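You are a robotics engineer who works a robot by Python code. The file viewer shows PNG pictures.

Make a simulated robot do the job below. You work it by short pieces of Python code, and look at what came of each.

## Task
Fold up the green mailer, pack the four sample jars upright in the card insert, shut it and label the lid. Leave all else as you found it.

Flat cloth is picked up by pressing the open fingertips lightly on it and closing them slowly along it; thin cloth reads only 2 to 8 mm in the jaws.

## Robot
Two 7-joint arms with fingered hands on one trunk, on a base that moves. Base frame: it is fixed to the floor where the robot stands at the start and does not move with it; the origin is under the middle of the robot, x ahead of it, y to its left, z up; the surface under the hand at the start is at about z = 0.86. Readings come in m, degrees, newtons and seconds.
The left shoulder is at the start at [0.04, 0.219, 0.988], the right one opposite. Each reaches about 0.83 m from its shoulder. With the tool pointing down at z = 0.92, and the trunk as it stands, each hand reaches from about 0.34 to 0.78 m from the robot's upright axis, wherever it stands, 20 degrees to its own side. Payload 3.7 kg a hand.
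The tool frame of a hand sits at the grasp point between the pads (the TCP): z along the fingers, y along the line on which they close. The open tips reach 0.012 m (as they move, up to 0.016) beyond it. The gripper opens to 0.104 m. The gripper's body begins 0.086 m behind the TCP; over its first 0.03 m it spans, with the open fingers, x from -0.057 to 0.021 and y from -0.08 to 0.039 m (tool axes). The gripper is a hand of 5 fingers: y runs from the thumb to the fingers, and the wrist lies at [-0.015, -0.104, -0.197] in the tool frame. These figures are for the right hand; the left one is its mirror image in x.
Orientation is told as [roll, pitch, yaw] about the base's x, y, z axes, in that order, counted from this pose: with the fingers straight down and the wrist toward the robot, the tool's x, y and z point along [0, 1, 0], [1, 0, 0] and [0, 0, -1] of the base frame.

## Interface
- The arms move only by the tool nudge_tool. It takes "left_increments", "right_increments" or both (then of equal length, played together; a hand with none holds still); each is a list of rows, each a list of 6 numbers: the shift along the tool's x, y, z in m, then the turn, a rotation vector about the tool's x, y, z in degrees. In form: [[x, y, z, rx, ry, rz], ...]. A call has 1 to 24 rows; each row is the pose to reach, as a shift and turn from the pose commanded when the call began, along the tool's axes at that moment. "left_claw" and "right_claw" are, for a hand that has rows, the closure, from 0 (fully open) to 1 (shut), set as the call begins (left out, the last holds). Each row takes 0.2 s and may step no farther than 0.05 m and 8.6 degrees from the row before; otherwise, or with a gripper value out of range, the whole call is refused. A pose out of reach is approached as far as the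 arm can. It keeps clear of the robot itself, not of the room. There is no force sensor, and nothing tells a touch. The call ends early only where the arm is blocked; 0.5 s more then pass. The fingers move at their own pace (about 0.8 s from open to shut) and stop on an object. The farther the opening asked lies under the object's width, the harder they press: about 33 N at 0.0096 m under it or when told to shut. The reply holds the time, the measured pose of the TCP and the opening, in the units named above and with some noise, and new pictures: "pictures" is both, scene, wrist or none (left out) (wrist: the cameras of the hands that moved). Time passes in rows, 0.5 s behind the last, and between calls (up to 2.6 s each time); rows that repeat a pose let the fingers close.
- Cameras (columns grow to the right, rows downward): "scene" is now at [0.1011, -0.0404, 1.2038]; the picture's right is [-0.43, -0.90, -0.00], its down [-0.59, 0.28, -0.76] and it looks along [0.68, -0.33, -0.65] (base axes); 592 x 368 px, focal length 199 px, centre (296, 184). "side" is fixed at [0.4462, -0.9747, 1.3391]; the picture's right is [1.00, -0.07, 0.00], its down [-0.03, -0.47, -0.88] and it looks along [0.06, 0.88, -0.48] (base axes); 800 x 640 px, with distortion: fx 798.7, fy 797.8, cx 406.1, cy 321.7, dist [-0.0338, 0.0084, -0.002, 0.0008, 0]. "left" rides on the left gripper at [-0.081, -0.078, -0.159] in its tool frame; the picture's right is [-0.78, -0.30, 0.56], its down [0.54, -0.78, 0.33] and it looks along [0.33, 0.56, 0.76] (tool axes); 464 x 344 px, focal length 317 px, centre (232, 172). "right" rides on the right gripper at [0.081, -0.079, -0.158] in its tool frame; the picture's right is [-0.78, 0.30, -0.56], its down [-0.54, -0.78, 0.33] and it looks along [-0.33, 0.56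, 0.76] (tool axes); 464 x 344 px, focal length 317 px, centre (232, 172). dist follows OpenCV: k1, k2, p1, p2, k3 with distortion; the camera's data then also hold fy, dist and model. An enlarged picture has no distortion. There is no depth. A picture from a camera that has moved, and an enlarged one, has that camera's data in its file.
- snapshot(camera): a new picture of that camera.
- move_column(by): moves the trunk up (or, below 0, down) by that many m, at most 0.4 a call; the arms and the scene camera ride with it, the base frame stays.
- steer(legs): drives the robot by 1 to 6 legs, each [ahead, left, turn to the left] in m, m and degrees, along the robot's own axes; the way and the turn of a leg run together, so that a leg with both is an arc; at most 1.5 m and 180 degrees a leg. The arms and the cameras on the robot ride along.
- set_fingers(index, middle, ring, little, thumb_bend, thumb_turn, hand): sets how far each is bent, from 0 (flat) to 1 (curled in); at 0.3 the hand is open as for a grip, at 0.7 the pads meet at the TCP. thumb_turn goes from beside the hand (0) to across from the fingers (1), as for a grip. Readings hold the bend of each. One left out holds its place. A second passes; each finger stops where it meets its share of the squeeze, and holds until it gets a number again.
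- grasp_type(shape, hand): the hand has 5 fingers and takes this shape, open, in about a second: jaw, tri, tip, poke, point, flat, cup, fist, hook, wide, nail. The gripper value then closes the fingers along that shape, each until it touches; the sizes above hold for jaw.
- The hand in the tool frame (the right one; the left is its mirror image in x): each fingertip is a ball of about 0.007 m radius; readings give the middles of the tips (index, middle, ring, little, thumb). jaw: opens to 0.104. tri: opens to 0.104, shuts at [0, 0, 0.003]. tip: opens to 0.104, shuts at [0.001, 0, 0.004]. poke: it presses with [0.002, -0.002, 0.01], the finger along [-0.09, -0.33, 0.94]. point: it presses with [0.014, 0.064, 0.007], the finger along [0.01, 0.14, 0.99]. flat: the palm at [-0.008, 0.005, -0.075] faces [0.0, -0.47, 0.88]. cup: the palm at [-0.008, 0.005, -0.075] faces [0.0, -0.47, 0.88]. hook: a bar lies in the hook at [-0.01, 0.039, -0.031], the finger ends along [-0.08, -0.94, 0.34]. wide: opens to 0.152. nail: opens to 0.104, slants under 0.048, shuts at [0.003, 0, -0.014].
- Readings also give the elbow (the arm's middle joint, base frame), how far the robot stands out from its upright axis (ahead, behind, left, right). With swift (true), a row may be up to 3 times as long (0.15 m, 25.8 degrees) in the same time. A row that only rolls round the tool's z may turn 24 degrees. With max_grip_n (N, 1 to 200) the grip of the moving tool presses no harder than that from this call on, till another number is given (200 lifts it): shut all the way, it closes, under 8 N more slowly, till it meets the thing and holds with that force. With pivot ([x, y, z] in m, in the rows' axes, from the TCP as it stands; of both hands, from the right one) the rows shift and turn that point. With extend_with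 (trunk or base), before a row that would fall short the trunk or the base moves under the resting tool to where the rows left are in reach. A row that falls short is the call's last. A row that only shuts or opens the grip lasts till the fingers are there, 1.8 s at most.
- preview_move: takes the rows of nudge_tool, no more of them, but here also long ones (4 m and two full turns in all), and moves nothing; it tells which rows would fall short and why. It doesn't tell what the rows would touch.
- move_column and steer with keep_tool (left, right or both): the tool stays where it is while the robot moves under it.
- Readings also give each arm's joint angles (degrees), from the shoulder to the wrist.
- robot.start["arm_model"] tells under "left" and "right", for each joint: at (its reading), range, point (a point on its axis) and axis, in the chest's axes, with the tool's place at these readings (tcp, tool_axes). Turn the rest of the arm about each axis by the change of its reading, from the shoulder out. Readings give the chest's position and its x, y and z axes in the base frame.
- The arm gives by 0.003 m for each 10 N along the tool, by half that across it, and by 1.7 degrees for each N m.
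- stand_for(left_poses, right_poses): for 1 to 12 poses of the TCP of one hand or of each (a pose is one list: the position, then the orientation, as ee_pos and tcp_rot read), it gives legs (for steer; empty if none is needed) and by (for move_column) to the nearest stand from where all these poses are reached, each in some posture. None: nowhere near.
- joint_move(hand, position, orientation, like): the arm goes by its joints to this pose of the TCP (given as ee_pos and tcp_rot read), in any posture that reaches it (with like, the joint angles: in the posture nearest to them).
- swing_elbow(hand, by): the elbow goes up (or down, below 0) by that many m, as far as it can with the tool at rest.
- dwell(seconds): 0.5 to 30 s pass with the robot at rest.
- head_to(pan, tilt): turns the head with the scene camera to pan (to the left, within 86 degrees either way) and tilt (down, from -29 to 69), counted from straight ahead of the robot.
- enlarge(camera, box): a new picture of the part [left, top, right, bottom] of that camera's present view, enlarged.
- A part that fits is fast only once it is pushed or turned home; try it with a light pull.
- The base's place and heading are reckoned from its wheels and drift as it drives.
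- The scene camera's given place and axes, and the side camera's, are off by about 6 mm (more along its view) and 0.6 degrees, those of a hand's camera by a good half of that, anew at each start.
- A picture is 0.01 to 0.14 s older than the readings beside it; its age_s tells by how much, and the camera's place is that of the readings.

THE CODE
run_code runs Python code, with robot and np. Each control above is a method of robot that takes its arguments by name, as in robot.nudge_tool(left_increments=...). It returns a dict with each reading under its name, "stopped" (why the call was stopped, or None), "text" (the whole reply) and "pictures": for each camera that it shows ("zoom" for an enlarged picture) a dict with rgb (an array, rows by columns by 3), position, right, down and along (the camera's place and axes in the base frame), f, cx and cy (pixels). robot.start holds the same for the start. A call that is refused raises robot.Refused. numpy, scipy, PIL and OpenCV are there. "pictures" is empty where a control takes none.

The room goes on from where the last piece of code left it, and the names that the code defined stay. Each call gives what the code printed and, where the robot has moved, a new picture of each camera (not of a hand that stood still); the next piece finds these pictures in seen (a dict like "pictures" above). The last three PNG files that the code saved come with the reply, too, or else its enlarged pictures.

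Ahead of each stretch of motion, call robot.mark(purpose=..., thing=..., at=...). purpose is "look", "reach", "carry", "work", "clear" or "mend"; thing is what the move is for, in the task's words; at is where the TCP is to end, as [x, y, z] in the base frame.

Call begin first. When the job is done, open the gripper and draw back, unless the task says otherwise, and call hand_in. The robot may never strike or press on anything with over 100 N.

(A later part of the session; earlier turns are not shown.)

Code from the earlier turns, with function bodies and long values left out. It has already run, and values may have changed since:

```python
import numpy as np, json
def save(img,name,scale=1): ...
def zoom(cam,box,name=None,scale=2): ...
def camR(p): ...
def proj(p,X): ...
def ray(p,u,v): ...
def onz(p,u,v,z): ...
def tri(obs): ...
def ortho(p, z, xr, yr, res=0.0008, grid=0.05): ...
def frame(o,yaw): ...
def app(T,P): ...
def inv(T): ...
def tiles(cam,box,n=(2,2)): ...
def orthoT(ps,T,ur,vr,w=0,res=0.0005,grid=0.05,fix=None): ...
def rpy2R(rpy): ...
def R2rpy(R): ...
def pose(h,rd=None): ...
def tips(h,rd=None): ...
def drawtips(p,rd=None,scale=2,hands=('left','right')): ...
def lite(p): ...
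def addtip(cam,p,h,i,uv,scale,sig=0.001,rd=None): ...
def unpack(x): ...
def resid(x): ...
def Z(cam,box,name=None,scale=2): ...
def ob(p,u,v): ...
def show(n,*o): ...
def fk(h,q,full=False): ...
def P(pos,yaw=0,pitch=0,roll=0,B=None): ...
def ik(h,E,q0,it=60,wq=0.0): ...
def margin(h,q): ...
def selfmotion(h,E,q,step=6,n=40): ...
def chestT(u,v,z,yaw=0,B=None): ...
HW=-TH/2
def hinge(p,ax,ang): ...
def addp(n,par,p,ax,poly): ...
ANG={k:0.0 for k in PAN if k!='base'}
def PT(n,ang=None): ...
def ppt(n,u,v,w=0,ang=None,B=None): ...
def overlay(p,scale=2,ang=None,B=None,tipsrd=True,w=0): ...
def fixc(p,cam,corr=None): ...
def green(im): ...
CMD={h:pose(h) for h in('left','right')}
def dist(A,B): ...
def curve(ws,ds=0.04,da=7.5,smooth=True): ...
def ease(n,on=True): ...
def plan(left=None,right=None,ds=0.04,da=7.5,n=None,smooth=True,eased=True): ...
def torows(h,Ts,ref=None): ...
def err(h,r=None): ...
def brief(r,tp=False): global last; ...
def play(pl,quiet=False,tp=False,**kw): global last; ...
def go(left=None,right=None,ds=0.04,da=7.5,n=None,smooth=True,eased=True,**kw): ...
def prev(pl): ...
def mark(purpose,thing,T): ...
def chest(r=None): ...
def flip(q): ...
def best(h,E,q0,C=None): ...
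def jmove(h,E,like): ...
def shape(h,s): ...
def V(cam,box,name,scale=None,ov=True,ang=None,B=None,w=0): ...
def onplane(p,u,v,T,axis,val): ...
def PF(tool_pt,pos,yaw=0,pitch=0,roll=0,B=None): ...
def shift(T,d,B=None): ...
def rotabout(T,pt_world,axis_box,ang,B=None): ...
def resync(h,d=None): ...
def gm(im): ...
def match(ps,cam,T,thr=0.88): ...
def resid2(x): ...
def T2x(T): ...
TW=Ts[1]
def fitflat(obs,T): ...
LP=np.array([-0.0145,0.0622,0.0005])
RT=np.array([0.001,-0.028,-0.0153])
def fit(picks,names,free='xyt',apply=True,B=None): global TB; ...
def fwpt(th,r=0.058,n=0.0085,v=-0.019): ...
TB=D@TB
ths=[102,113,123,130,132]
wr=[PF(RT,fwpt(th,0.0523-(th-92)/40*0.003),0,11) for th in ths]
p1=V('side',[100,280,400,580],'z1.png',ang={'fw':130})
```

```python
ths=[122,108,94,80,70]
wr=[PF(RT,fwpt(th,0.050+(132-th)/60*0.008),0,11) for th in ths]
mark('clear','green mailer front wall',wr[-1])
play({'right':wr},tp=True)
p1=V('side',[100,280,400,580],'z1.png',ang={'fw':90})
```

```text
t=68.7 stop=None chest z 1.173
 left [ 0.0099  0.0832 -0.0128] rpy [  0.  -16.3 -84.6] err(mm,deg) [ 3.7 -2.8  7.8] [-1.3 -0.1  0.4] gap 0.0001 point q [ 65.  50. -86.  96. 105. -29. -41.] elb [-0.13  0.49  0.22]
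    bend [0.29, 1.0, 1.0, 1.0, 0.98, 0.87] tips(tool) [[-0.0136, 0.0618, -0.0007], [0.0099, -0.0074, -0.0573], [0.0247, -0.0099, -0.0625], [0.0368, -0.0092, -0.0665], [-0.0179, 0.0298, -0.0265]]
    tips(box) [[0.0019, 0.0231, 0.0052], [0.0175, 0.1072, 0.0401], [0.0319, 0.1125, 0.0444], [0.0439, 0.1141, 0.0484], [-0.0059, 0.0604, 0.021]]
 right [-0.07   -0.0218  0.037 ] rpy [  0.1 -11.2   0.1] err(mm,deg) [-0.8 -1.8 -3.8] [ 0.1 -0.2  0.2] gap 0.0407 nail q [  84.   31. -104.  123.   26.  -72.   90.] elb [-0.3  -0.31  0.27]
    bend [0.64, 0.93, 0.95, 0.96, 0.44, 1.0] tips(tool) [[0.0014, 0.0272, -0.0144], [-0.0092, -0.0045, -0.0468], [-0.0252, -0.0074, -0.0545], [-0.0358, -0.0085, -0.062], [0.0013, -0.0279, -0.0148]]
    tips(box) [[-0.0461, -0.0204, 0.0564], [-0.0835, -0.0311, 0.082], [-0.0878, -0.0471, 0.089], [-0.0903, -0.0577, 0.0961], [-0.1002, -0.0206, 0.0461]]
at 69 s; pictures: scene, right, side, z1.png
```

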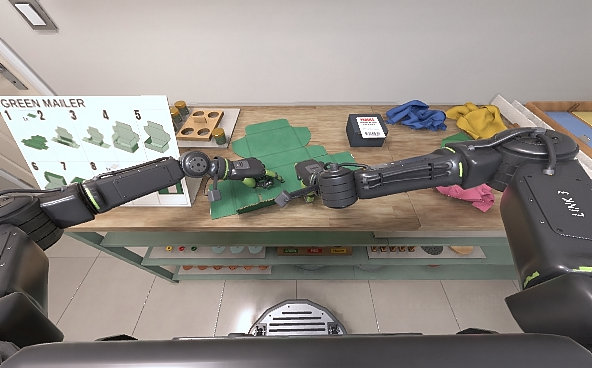

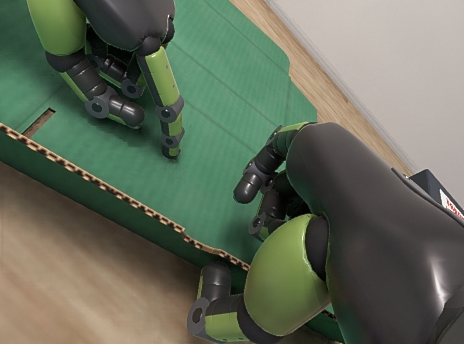

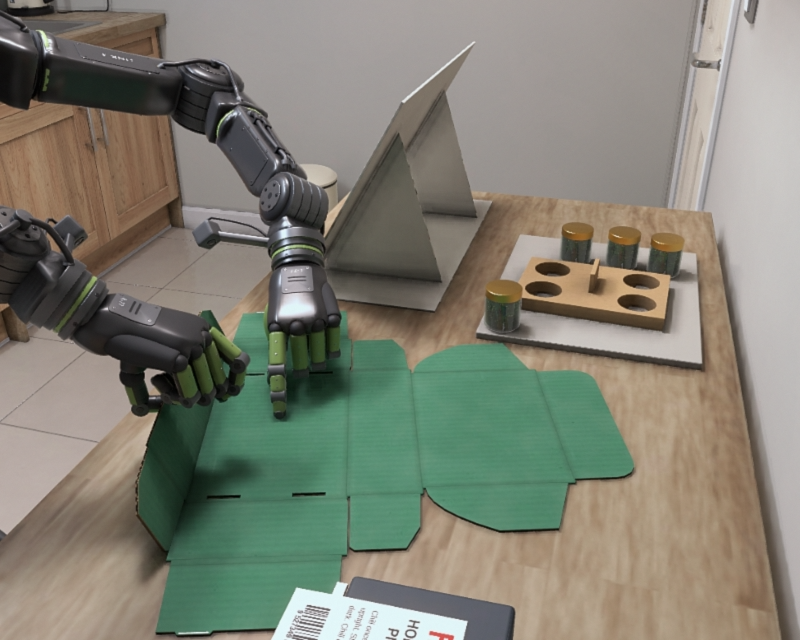

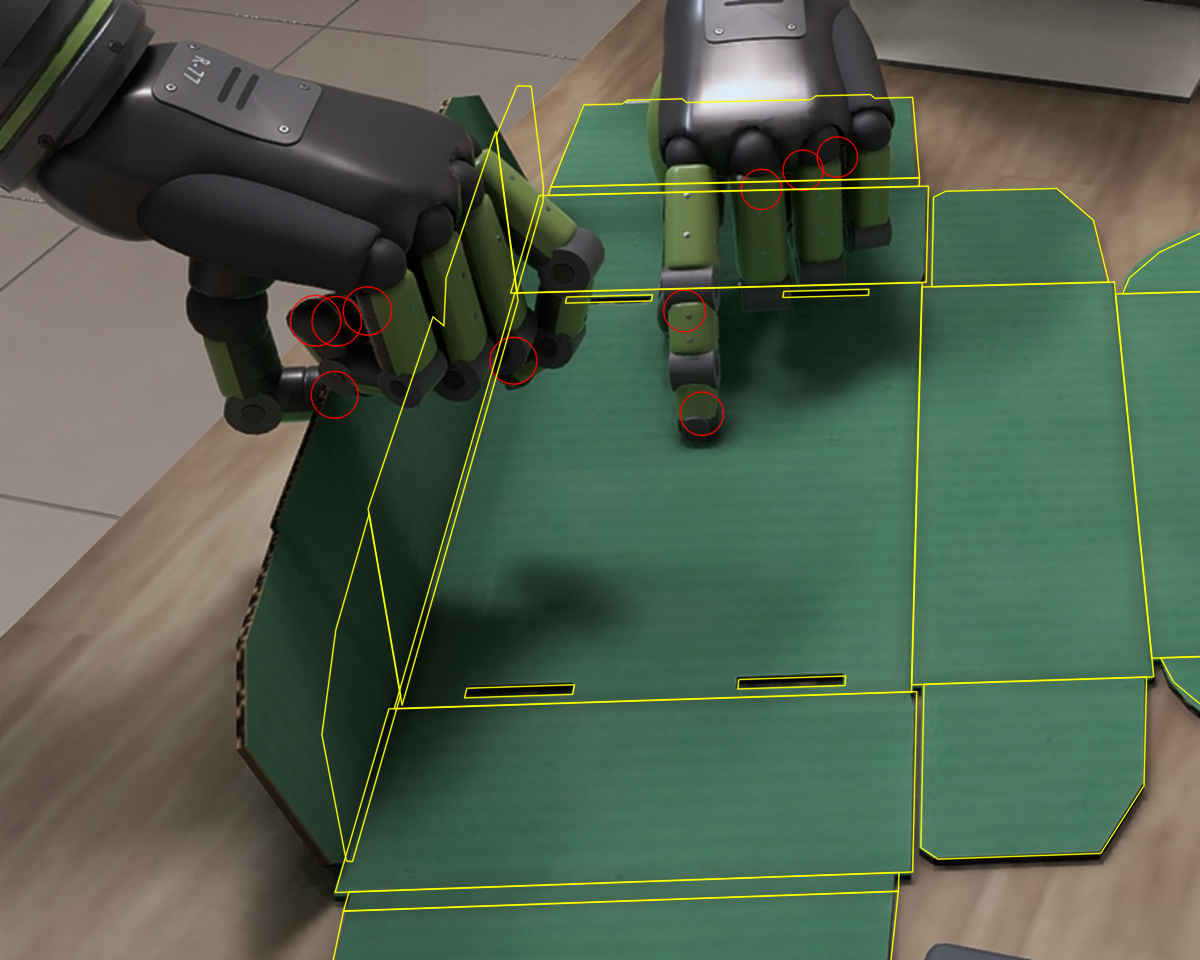

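```python
ths=[60,50,42]
wr=[PF(RT,fwpt(th,0.060),0,11) for th in ths]
mark('clear','green mailer front wall',wr[-1])
play({'right':wr},tp=True)
p1=V('side',[100,280,400,580],'z1.png',ang={'fw':55})
p3=V('right',[130,160,300,320],'z2.png',ang={'fw':55})
```

```text
t=69.8 stop=None chest z 1.173
 left [ 0.0097  0.0834 -0.0131] rpy [  0.  -16.3 -84.6] err(mm,deg) [ 3.5 -2.6  7.5] [-1.3 -0.1  0.4] gap 0.0962 point q [ 65.  50. -86.  96. 105. -29. -41.] elb [-0.13  0.49  0.22]
    bend [0.29, 1.0, 1.0, 1.0, 0.98, 0.87] tips(tool) [[-0.0144, 0.0633, -0.0001], [0.0099, -0.0074, -0.0573], [0.0247, -0.0099, -0.0625], [0.0368, -0.0092, -0.0665], [-0.0179, 0.0298, -0.0265]]
    tips(box) [[0.0011, 0.0216, 0.0048], [0.0173, 0.1074, 0.0398], [0.0317, 0.1127, 0.0441], [0.0437, 0.1143, 0.0481], [-0.0061, 0.0606, 0.0207]]
 right [-0.0924 -0.0206  0.0196] rpy [  0.1 -11.1   0.1] err(mm,deg) [-0.8 -0.6 -3.2] [ 0.1 -0.1  0.2] gap 0.0407 nail q [  80.   32. -106.  126.   22.  -75.   92.] elb [-0.3  -0.32  0.26]
    bend [0.64, 0.93, 0.95, 0.96, 0.44, 1.0] tips(tool) [[0.0014, 0.0272, -0.0144], [-0.0092, -0.0045, -0.0468], [-0.0252, -0.0074, -0.0545], [-0.0358, -0.0085, -0.062], [0.0016, -0.0278, -0.0155]]
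    tips(box) [[-0.0685, -0.0192, 0.039], [-0.1058, -0.0299, 0.0646], [-0.1101, -0.046, 0.0716], [-0.1126, -0.0566, 0.0787], [-0.1227, -0.0191, 0.0295]]
at 70 s; pictures: scene, right, left, side, z1.png, z2.png
```

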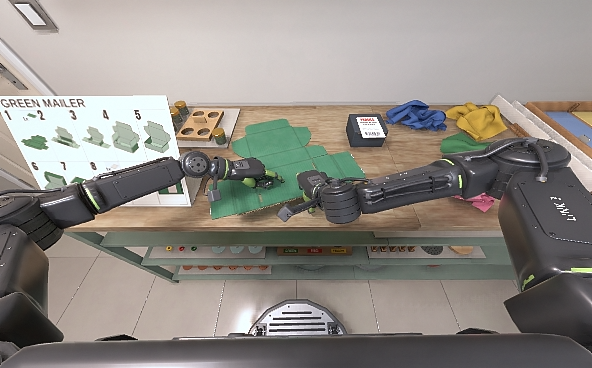

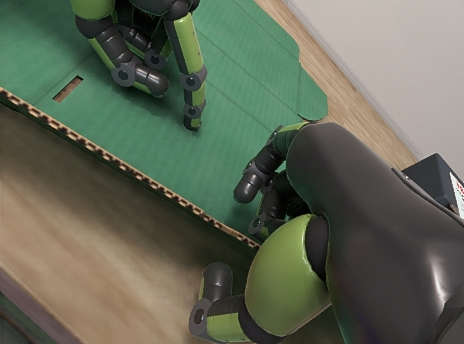

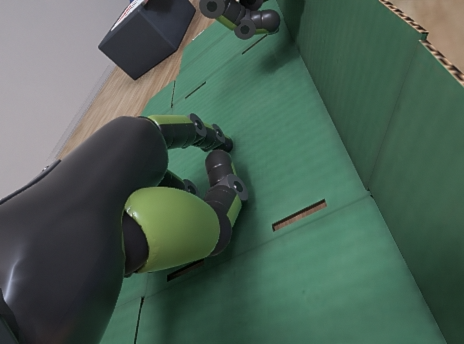

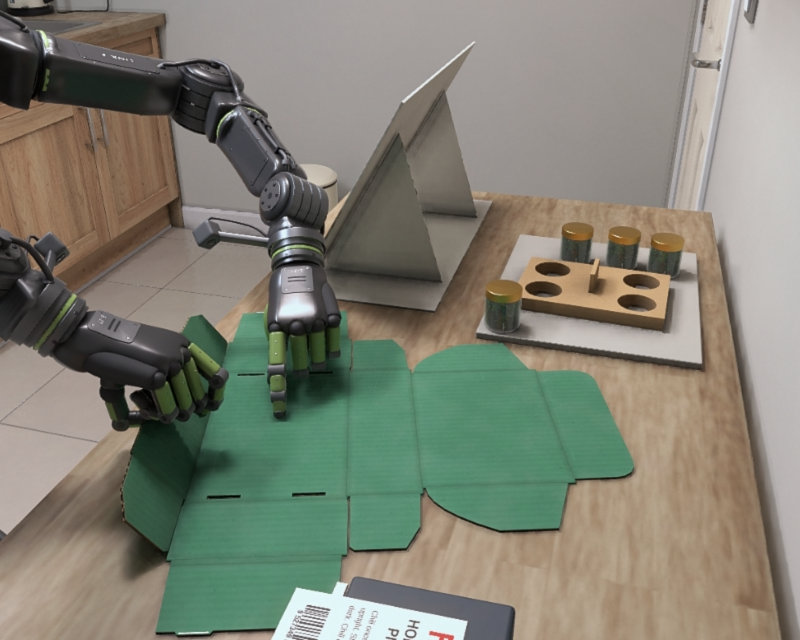

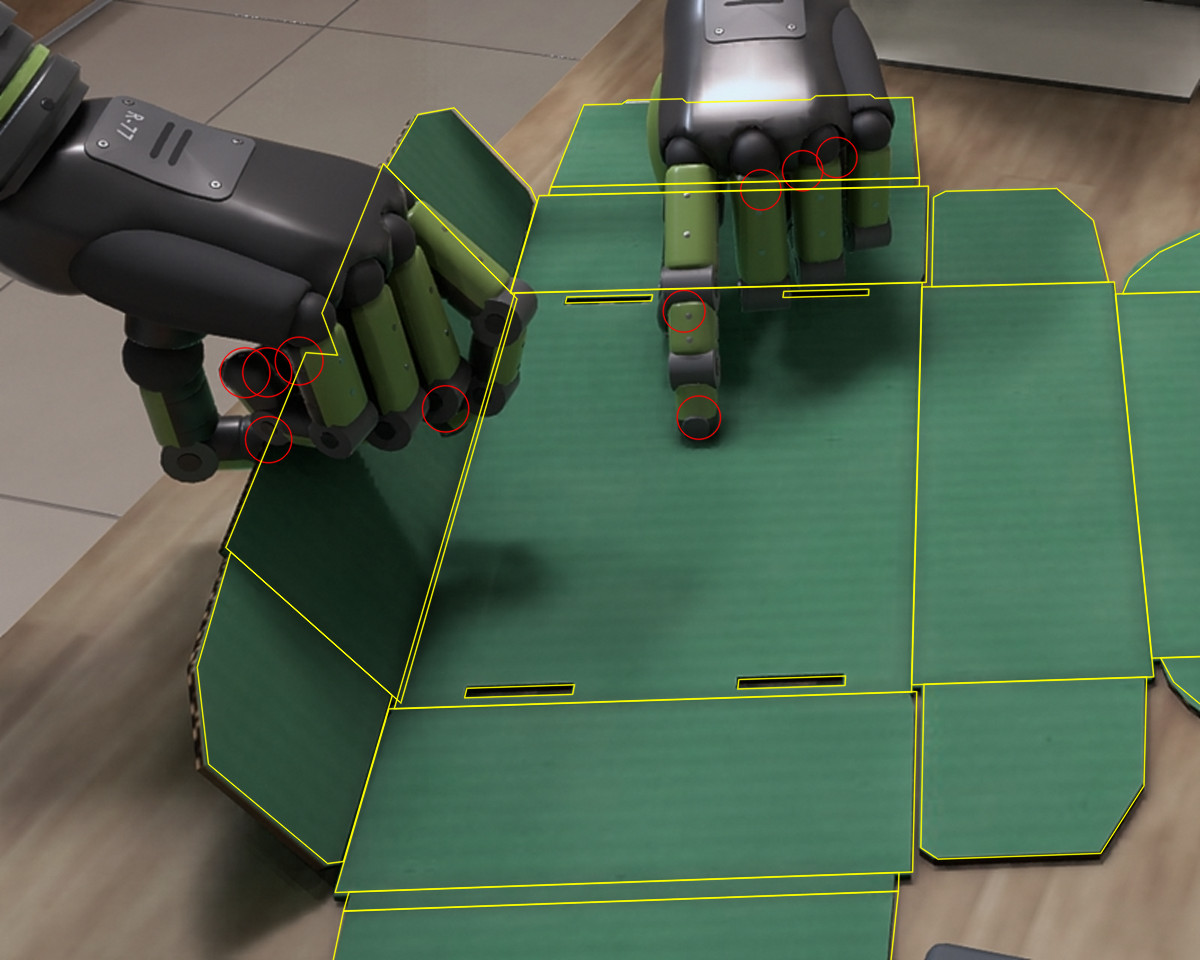

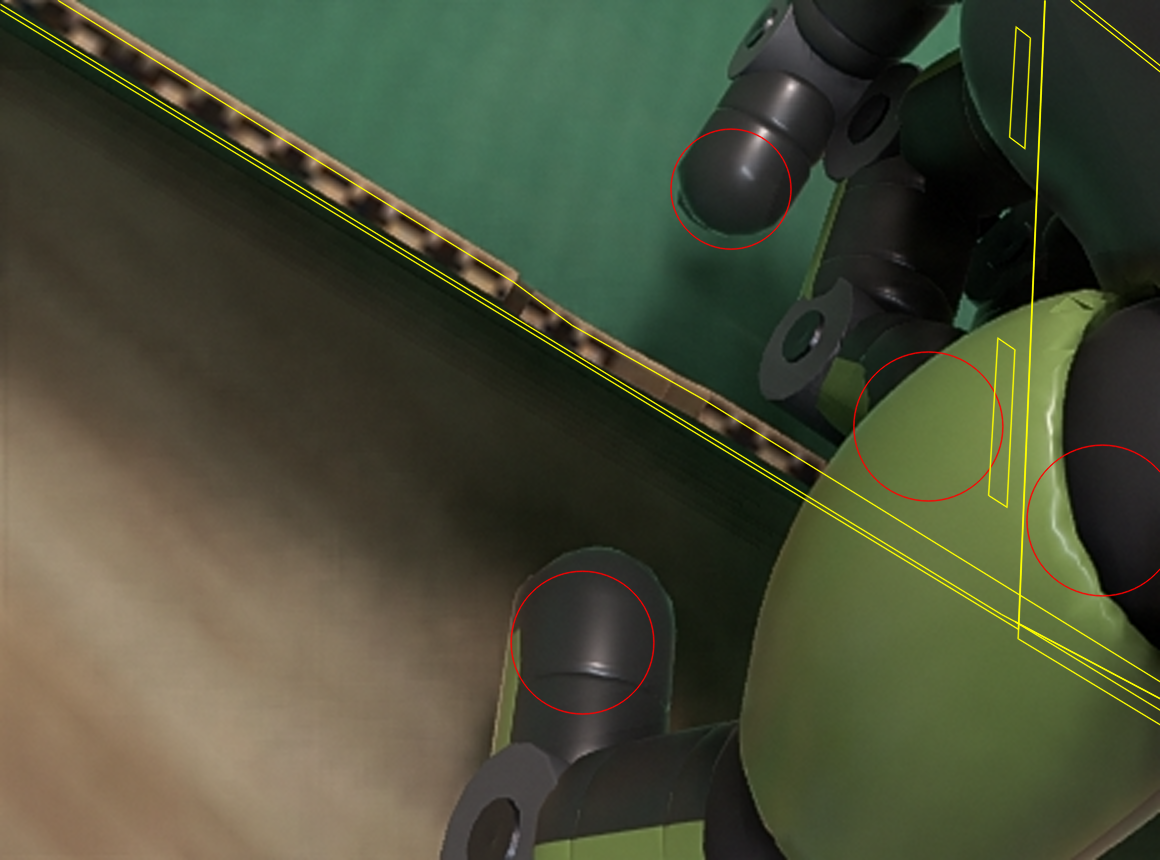

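```python
ANG['fw']=55
resync('right',[-0.5,-0.8,-2.5])
Lup=shift(CMD['left'],[0.004,0,0.022]);La=PF(LP,[0.046,0.024,0.016],-84,15);Lp=PF(LP,[0.046,0.024,-0.005],-84,15)
mark('reach','green mailer base',Lp)
go([Lup,La,Lp],[PF(RT,fwpt(52,0.060),0,11)],ds=0.016)
ths=[62,76,90,104,118,132,144,153,157]
wr=[PF(RT,fwpt(th,max(0.050,0.060-(th-55)*0.00014),n=0.0085+max(0,th-120)*0.00004),0,11) for th in ths]
mark('work','green mailer front wall',wr[-1])
play({'right':wr},tp=True)
p1=V('side',[100,280,400,580],'z1.png',ang={'fw':157})
```

```text
t=72.4 stop=None chest z 1.175
 left [ 0.0547  0.0847 -0.0148] rpy [ -0.4 -16.3 -84.1] err(mm,deg) [ 0.5 -0.6  5.8] [-1.3  0.2 -0.2] gap 0.0002 point q [ 64.  45. -81.  84. 113. -36. -52.] elb [-0.12  0.47  0.21]
 right [-0.0848 -0.0209  0.0317] rpy [  0.1 -11.2   0.1] err(mm,deg) [ 0.1 -0.9  0.7] [ 0.1 -0.2  0.2] gap 0.0407 nail q [  82.   32. -104.  126.   24.  -74.   91.] elb [-0.3  -0.31  0.27]
t=74.7 stop=None chest z 1.176
 left [ 0.0562  0.0831 -0.013 ] rpy [ -0.1 -16.4 -83.6] err(mm,deg) [ 2.1 -2.3  7.6] [-1.4 -0.1  0.4] gap 0.0958 point q [ 64.  45. -81.  84. 113. -35. -51.] elb [-0.12  0.47  0.21]
    bend [0.29, 1.0, 1.0, 1.0, 0.98, 0.87] tips(tool) [[-0.0119, 0.0615, -0.0003], [0.0099, -0.0074, -0.0573], [0.0247, -0.0099, -0.0625], [0.0368, -0.0092, -0.0665], [-0.0179, 0.0298, -0.0265]]
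    tips(box) [[0.051, 0.0232, 0.0047], [0.0635, 0.1073, 0.0399], [0.0778, 0.1128, 0.0441], [0.0898, 0.1146, 0.0481], [0.0408, 0.0601, 0.0209]]
 right [-0.0032 -0.0206  0.0272] rpy [  0.1 -10.9   0.1] err(mm,deg) [-4.  -0.6  9.5] [0.1 0.1 0.2] gap 0.0409 nail q [  83.   25. -103.  106.   30.  -63.   84.] elb [-0.28 -0.29  0.27]
    bend [0.64, 0.93, 0.95, 0.96, 0.43, 1.0] tips(tool) [[0.0014, 0.0272, -0.0144], [-0.0092, -0.0045, -0.0468], [-0.0252, -0.0074, -0.0545], [-0.0358, -0.0085, -0.062], [0.0011, -0.0284, -0.0164]]
    tips(box) [[0.0208, -0.0192, 0.0465], [-0.0164, -0.0299, 0.0723], [-0.0207, -0.046, 0.0793], [-0.0232, -0.0566, 0.0864], [-0.0342, -0.0196, 0.0379]]
at 75 s; pictures: scene, right, left, side, z1.png
```

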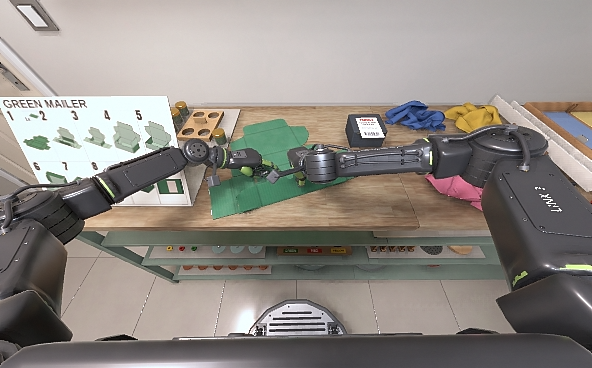

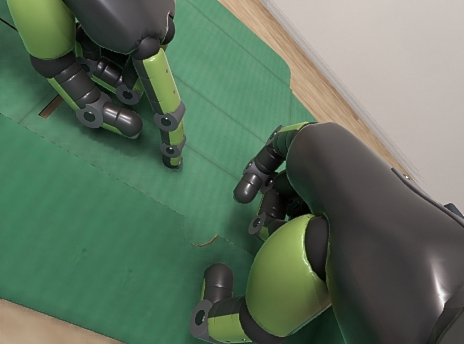

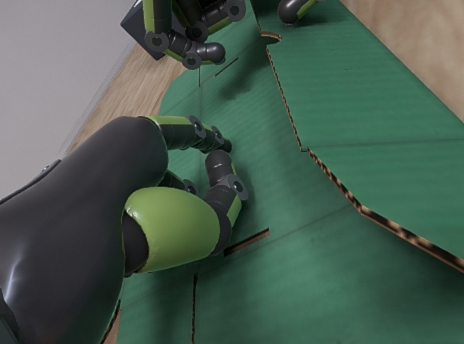

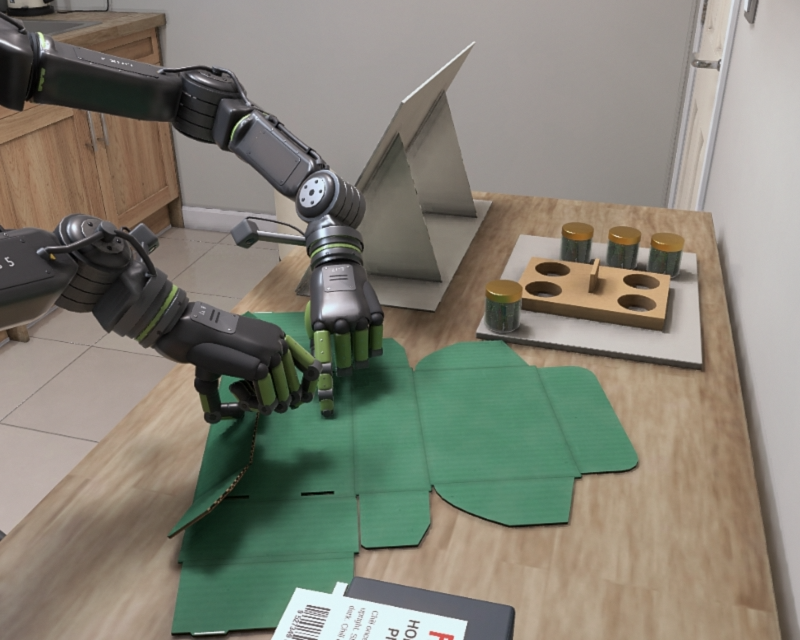

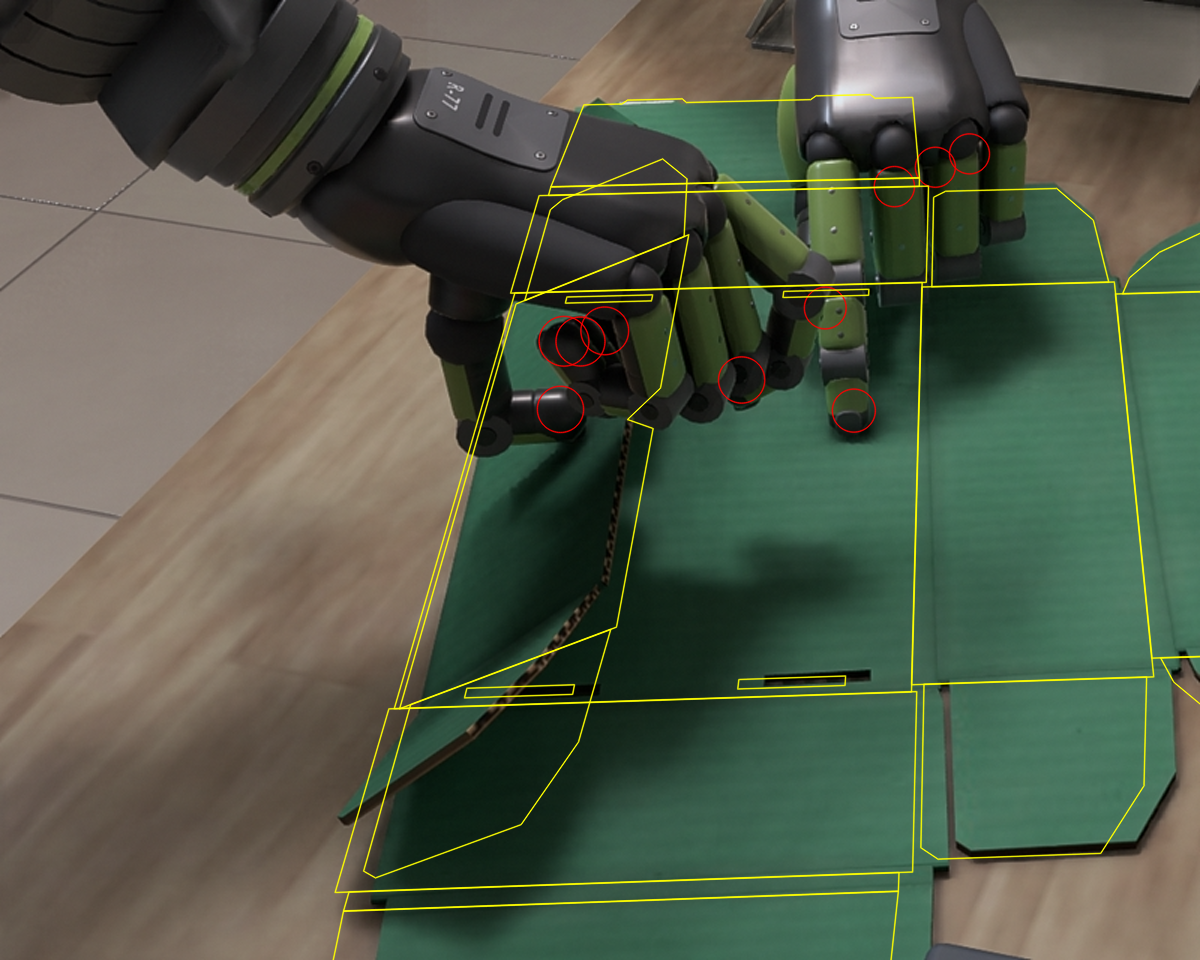

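```python
def fwpt2(th,r): 
    p=fwpt(th,r);p[0]+=0.005;return p
wr=[PF(RT,fwpt2(th,r),0,11) for th,r in((140,0.05),(126,0.051),(108,0.054),(90,0.057),(74,0.060),(62,0.066))]+[PF(RT,[-0.122,-0.025,0.066],0,14),PF(RT,[-0.125,-0.035,0.088],0,14)]
mark('clear','green mailer front wall',wr[-1])
play({'right':wr},tp=True)
TB=TB@frame([0.005,0.001,0],1)
p1=V('side',[80,280,400,600],'z1.png',ang={'fw':58})
```

```text
t=77.5 stop=None chest z 1.171
 left [ 0.0562  0.0833 -0.0115] rpy [ -0.2 -16.5 -83.7] err(mm,deg) [ 2.1 -2.1  9.1] [-1.5  0.   0.3] gap 0.0958 point q [ 65.  46. -81.  84. 113. -35. -51.] elb [-0.12  0.47  0.21]
    bend [0.29, 1.0, 1.0, 1.0, 0.98, 0.87] tips(tool) [[-0.0142, 0.0617, -0.0001], [0.0099, -0.0074, -0.0573], [0.0247, -0.0099, -0.0625], [0.0368, -0.0092, -0.0665], [-0.0179, 0.0298, -0.0265]]
    tips(box) [[0.0486, 0.023, 0.0062], [0.0637, 0.1076, 0.0413], [0.078, 0.1131, 0.0455], [0.0899, 0.1149, 0.0495], [0.0408, 0.0604, 0.0224]]
 right [-0.0927 -0.0375  0.0794] rpy [  0.1 -14.1   0. ] err(mm,deg) [ 1.4 -1.5 -0.5] [ 0.1 -0.1  0.1] gap 0.0410 nail q [  88.   37. -102.  132.   28.  -76.   90.] elb [-0.32 -0.33  0.29]
    bend [0.64, 0.93, 0.95, 0.96, 0.43, 1.0] tips(tool) [[0.0014, 0.0272, -0.0144], [-0.0092, -0.0045, -0.0468], [-0.0252, -0.0074, -0.0545], [-0.0358, -0.0085, -0.062], [0.0026, -0.028, -0.0144]]
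    tips(box) [[-0.0699, -0.0361, 0.1], [-0.1085, -0.0468, 0.1237], [-0.1131, -0.0628, 0.1304], [-0.116, -0.0735, 0.1374], [-0.1234, -0.035, 0.0865]]
at 78 s; pictures: scene, right, side, z1.png
```

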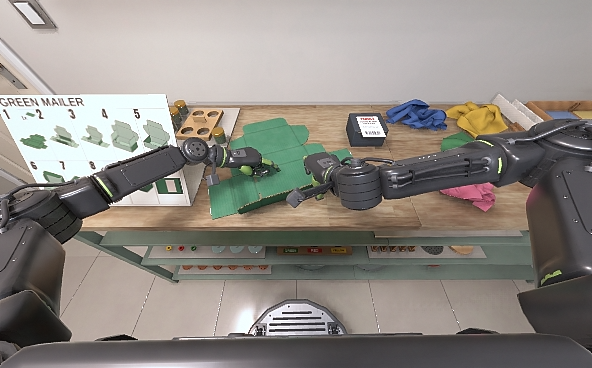

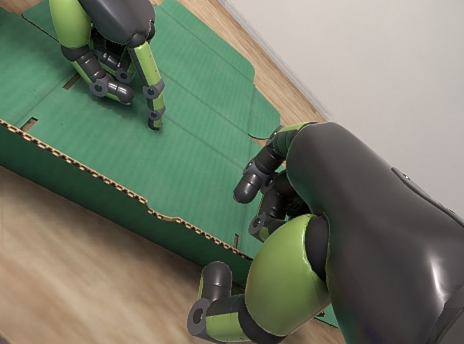

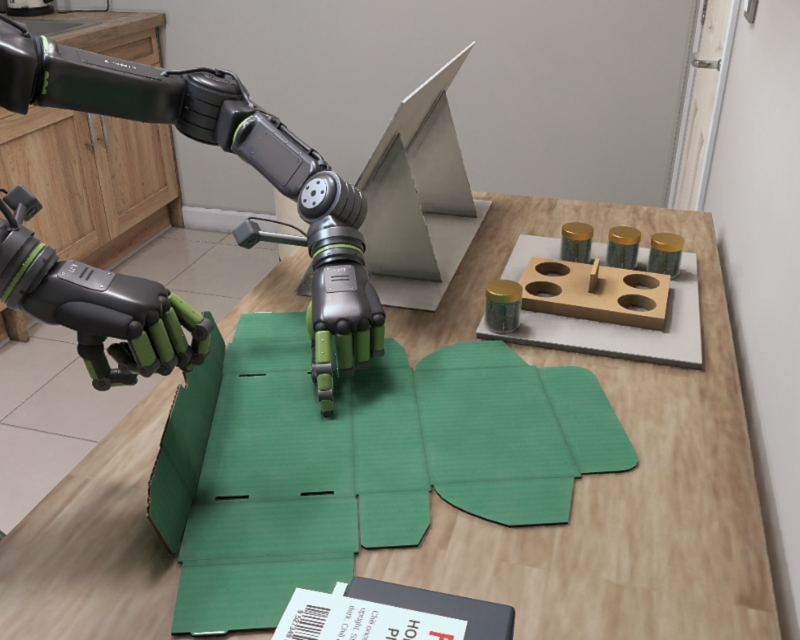

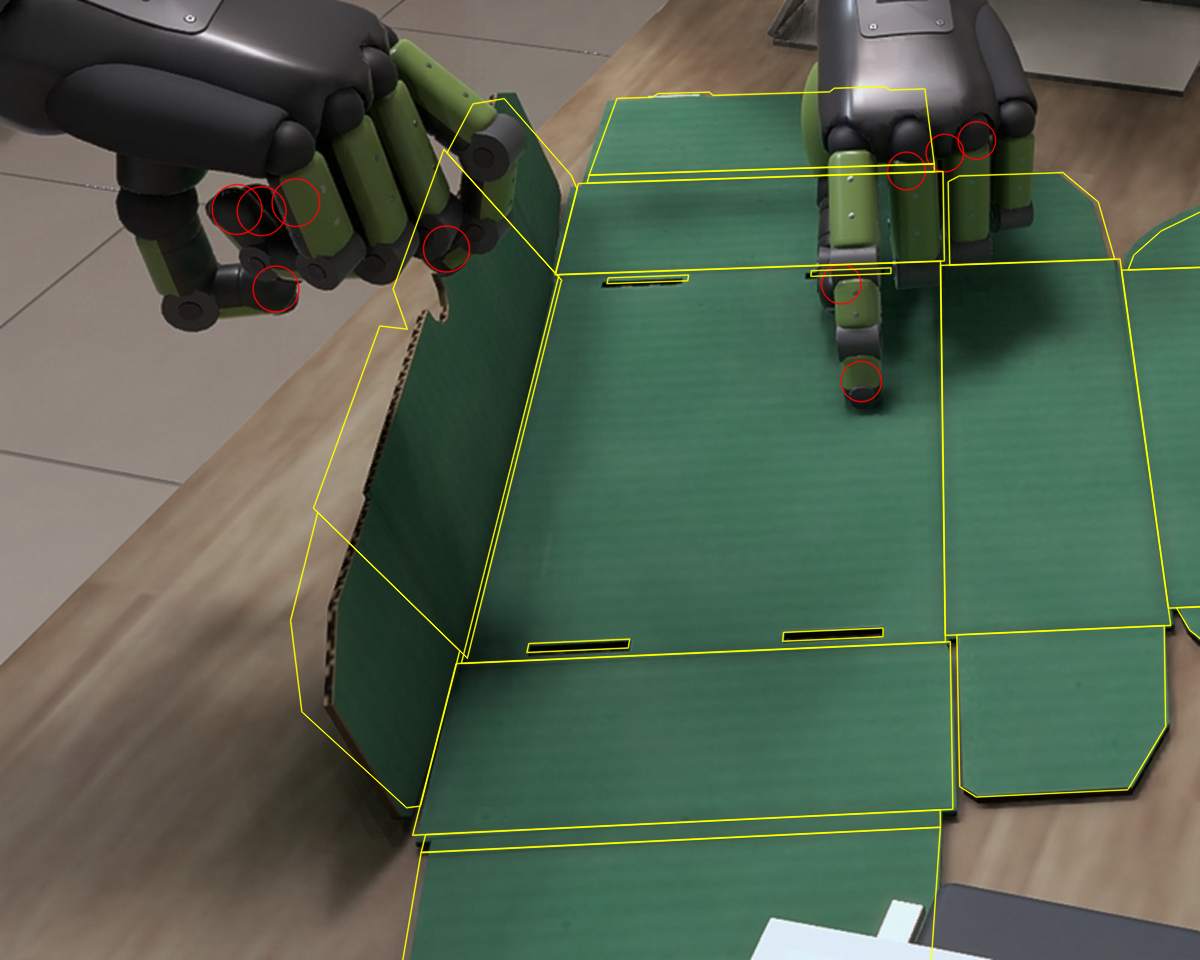

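```python
ANG['fw']=70
fit([(p1,530,644,'base',-.0528,-.1001,0),(p1,629,640,'base',-.0229,-.1001,0),(p1,784,633,'base',.0229,-.1001,0),(p1,883,629,'base',.0528,-.1001,0),(p1,604,281,'base',-.0528,.1041,0),(p1,684,279,'base',-.0229,.1041,0),(p1,418,840,'swR',-.0732,-.1768,0),(p1,334,703,'feR',-.1217,-.1726,0),(p1,339,602,'feR',-.1345,-.1484,0),(p1,514,93,'feL',-.1217,.1726,0),(p1,371,490,'fw',-.1397,-.1051,0),(p1,427,310,'fw',-.1397,-.011,0)],['fw','feR','feL'],'xyt')
p2=V('scene',[200,110,385,240],'z2.png')
```

```text
base {'x': np.float64(-0.0005), 'y': np.float64(-0.0012), 't': np.float64(0.5446)} in TW [ 0.0147  0.0151 18.8119] {'fw': 73.6, 'feR': -3.5, 'feL': -5.2} res mm [-0.   0.5  0.5  0.2  0.   0.   0.2 -0.3 -0.1 -0.2  0.  -0.7 -0.7 -0.1  0.3  0.1 -0.2  1.  -0.1 -0.2 -0.2 -0.1  0.2 -0.5]
at 78 s; pictures: z2.png
```

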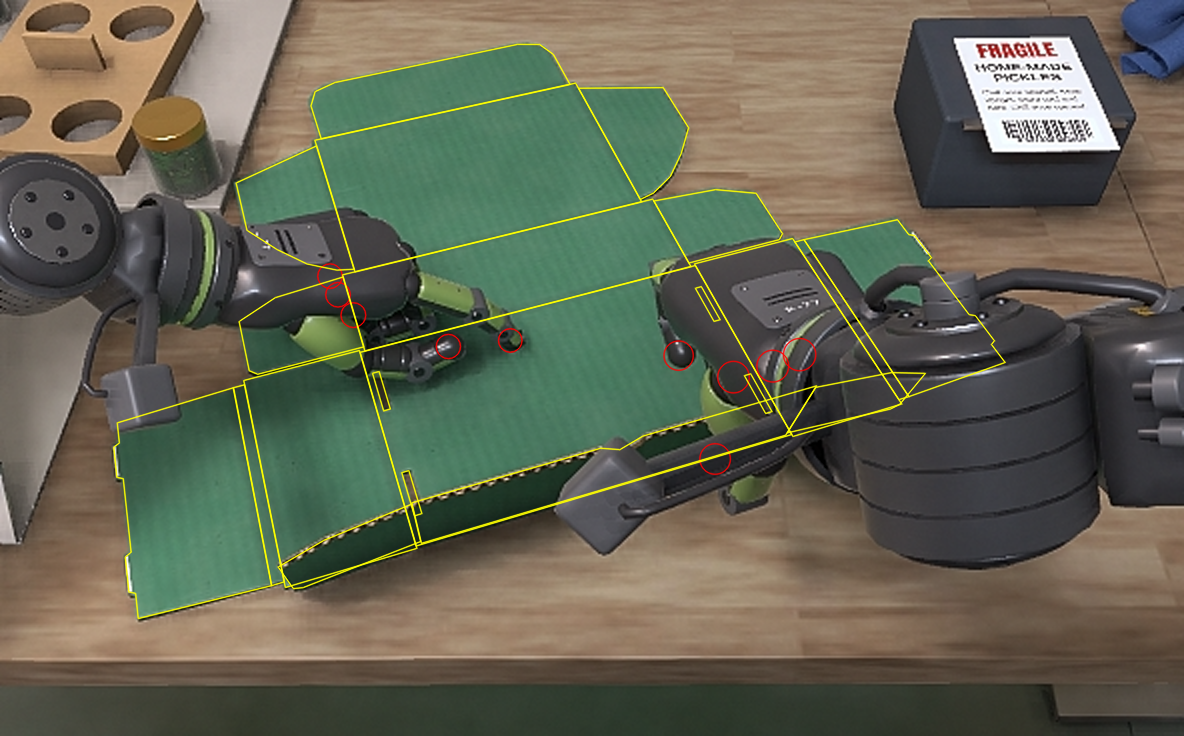

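```python
resync('right',[0.6,-0.8,-0.3])
RN=np.array([0.002,0,-0.0145])
def wallpt(n,u,v,w=HW,ang=None): return app(PT(n,ang),[u,v,w])
pp=wallpt('fw',-0.1297,-0.078)
G=PF(RN,pp,0,16);G0=PF(RN,pp+[-0.009,0,0.03],0,16)
Lup=shift(CMD['left'],[0,0,0.03]);Lh=PF(LP,[-0.03,0.085,0.115],-80,12,B=TW)
mark('reach','green mailer front wall',G)
go([Lup,shift(Lup,[-0.01,0.02,0.06]),Lh],[G0,G],ds=0.03,tp=True)
r=play({'right':[G]},right_claw=1.0,max_grip_n=15,tp=True)
p3=V('right',[130,140,300,320],'z2.png')
```

```text
t=79.6 stop=None chest z 1.173
 left [0.0046 0.1382 0.1038] rpy [ -0.2 -12.1 -98.9] err(mm,deg) [ 0.7 -0.5  1.2] [-0.1  0.2 -0.1] gap 0.0958 point q [ 76.  56. -77.  98. 118. -56. -50.] elb [-0.12  0.52  0.27]
    bend [0.29, 1.0, 1.0, 1.0, 0.98, 0.87] tips(tool) [[-0.0142, 0.0617, -0.0001], [0.0099, -0.0074, -0.0573], [0.0247, -0.0099, -0.0625], [0.0368, -0.0092, -0.0665], [-0.0179, 0.0298, -0.0265]]
    tips(box) [[-0.0188, 0.0808, 0.1169], [0.0175, 0.1556, 0.1582], [0.0327, 0.1568, 0.1627], [0.0447, 0.1551, 0.1668], [-0.0167, 0.1176, 0.136]]
 right [-0.0846 -0.0803  0.0398] rpy [  0.  -15.7   0.1] err(mm,deg) [-0.5 -0.3 -0.5] [-0.   0.3  0.1] gap 0.0410 nail q [  82.   45. -105.  128.   18.  -64.   86.] elb [-0.37 -0.35  0.27]
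    bend [0.64, 0.93, 0.95, 0.96, 0.43, 1.0] tips(tool) [[0.0014, 0.0272, -0.0144], [-0.0084, -0.0042, -0.0482], [-0.0252, -0.0074, -0.0545], [-0.0358, -0.0085, -0.062], [0.0026, -0.028, -0.0144]]
    tips(box) [[-0.0623, -0.0789, 0.061], [-0.1017, -0.0888, 0.0851], [-0.1064, -0.1056, 0.0903], [-0.1095, -0.1162, 0.0972], [-0.1155, -0.0778, 0.0461]]
t=81.7 stop=None chest z 1.173
 left [0.0048 0.1382 0.1037] rpy [ -0.2 -12.  -98.8] err(mm,deg) [ 0.9 -0.5  1.1] [ 0.   0.2 -0. ] gap 0.0958 point q [ 76.  56. -77.  98. 118. -56. -50.] elb [-0.12  0.52  0.27]
    bend [0.29, 1.0, 1.0, 1.0, 0.98, 0.87] tips(tool) [[-0.0142, 0.0617, -0.0001], [0.0099, -0.0074, -0.0573], [0.0247, -0.0099, -0.0625], [0.0368, -0.0092, -0.0665], [-0.0179, 0.0298, -0.0265]]
    tips(box) [[-0.0185, 0.0807, 0.1167], [0.0177, 0.1555, 0.1582], [0.0329, 0.1567, 0.1627], [0.0449, 0.155, 0.1667], [-0.0164, 0.1175, 0.1359]]
 right [-0.0855 -0.079   0.04  ] rpy [  0.  -15.7   0.1] err(mm,deg) [-1.4  1.  -0.3] [-0.   0.3  0.1] gap 0.0000 nail q [  82.   45. -105.  128.   18.  -64.   86.] elb [-0.37 -0.35  0.27]
    bend [0.76, 0.94, 0.96, 0.98, 0.5, 1.0] tips(tool) [[0.0036, 0.0035, -0.014], [-0.0084, -0.0039, -0.0495], [-0.0252, -0.0073, -0.0574], [-0.0366, -0.0081, -0.0641], [0.003, -0.0102, -0.0152]]
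    tips(box) [[-0.0859, -0.0754, 0.0544], [-0.1026, -0.0874, 0.0866], [-0.108, -0.1043, 0.0933], [-0.1106, -0.1157, 0.0995], [-0.0994, -0.076, 0.0519]]
at 82 s; pictures: scene, right, left, side, z2.png
```

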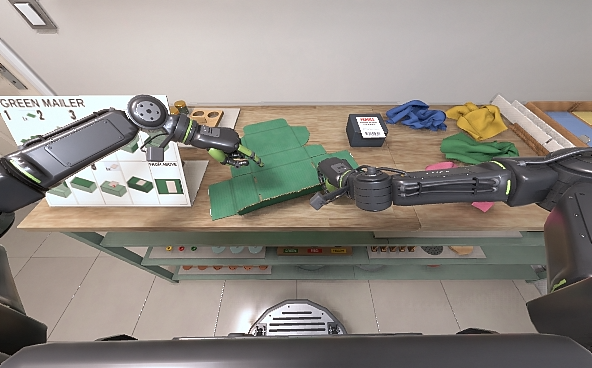

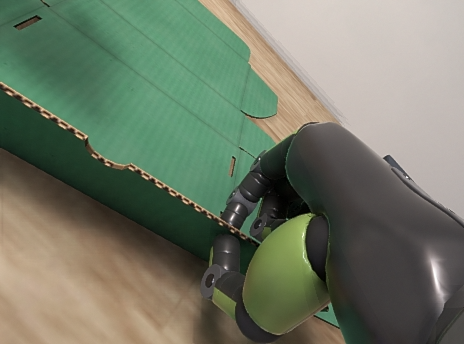

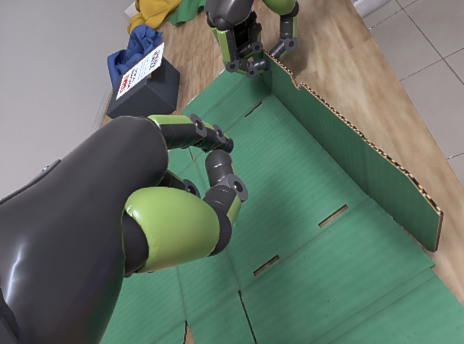

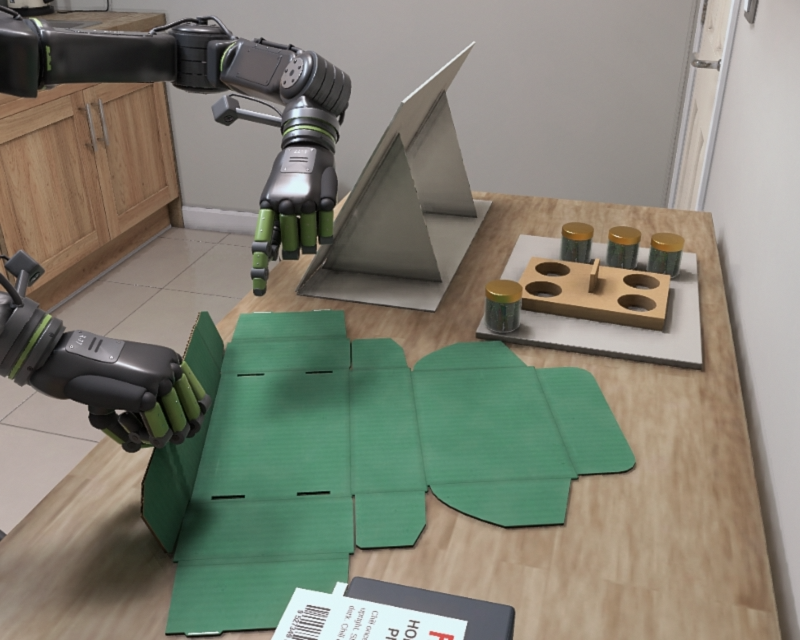

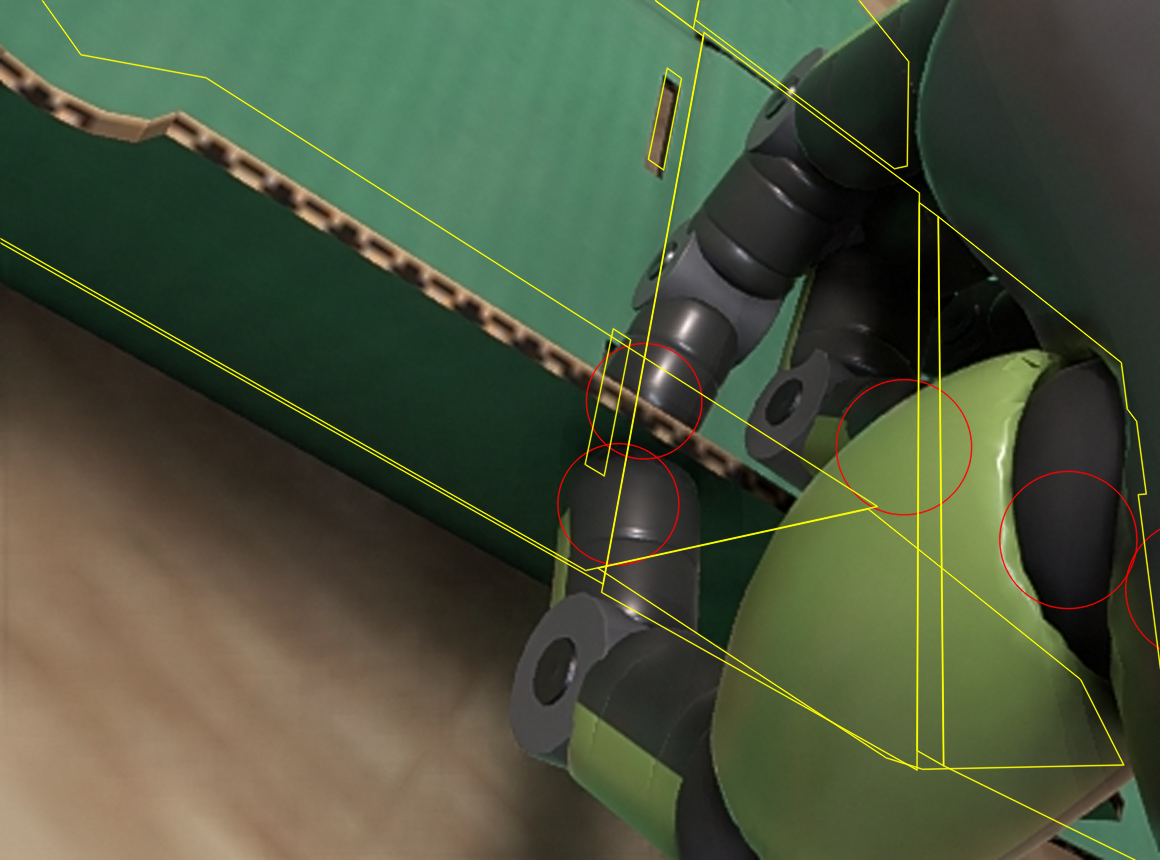

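```python
Tn=TW@frame([-0.035,0.025,0],2);G2=Tn@inv(TB)@CMD['right']
G2=rotabout(G2,app(G2,RN),(0,0,1),-4)
mark('carry','green mailer',G2)
pl=plan(None,[G2],ds=0.015);prev(pl);play(pl)
TB=Tn
p1=V('side',[0,280,620,640],'z1.png')
```

```text
7 rows; every row is in reach
right fingertips at the last pose, as now bent (base frame): [[0.221, -0.333, 0.919], [0.201, -0.34, 0.952], [0.19, -0.353, 0.958], [0.184, -0.362, 0.965], [0.208, -0.329, 0.917]]
t=84.3 stop=None chest z 1.172
 left [0.0044 0.1384 0.104 ] rpy [ -0.2 -12.  -98.8] err(mm,deg) [ 0.5 -0.3  1.4] [ 0.   0.2 -0. ] gap 0.0958 point q [ 77.  56. -79.  98. 118. -56. -50.] elb [-0.12  0.52  0.27]
 right [-0.1461 -0.0272  0.0412] rpy [  0.2 -16.1 -20.9] err(mm,deg) [ 1.6 -0.1  0.9] [ 0.1 -0.2 -0. ] gap 0.0000 nail q [  75.   26. -103.  136.   17. -107.  108.] elb [-0.3  -0.28  0.23]
at 84 s; pictures: scene, right, side, z1.png
```

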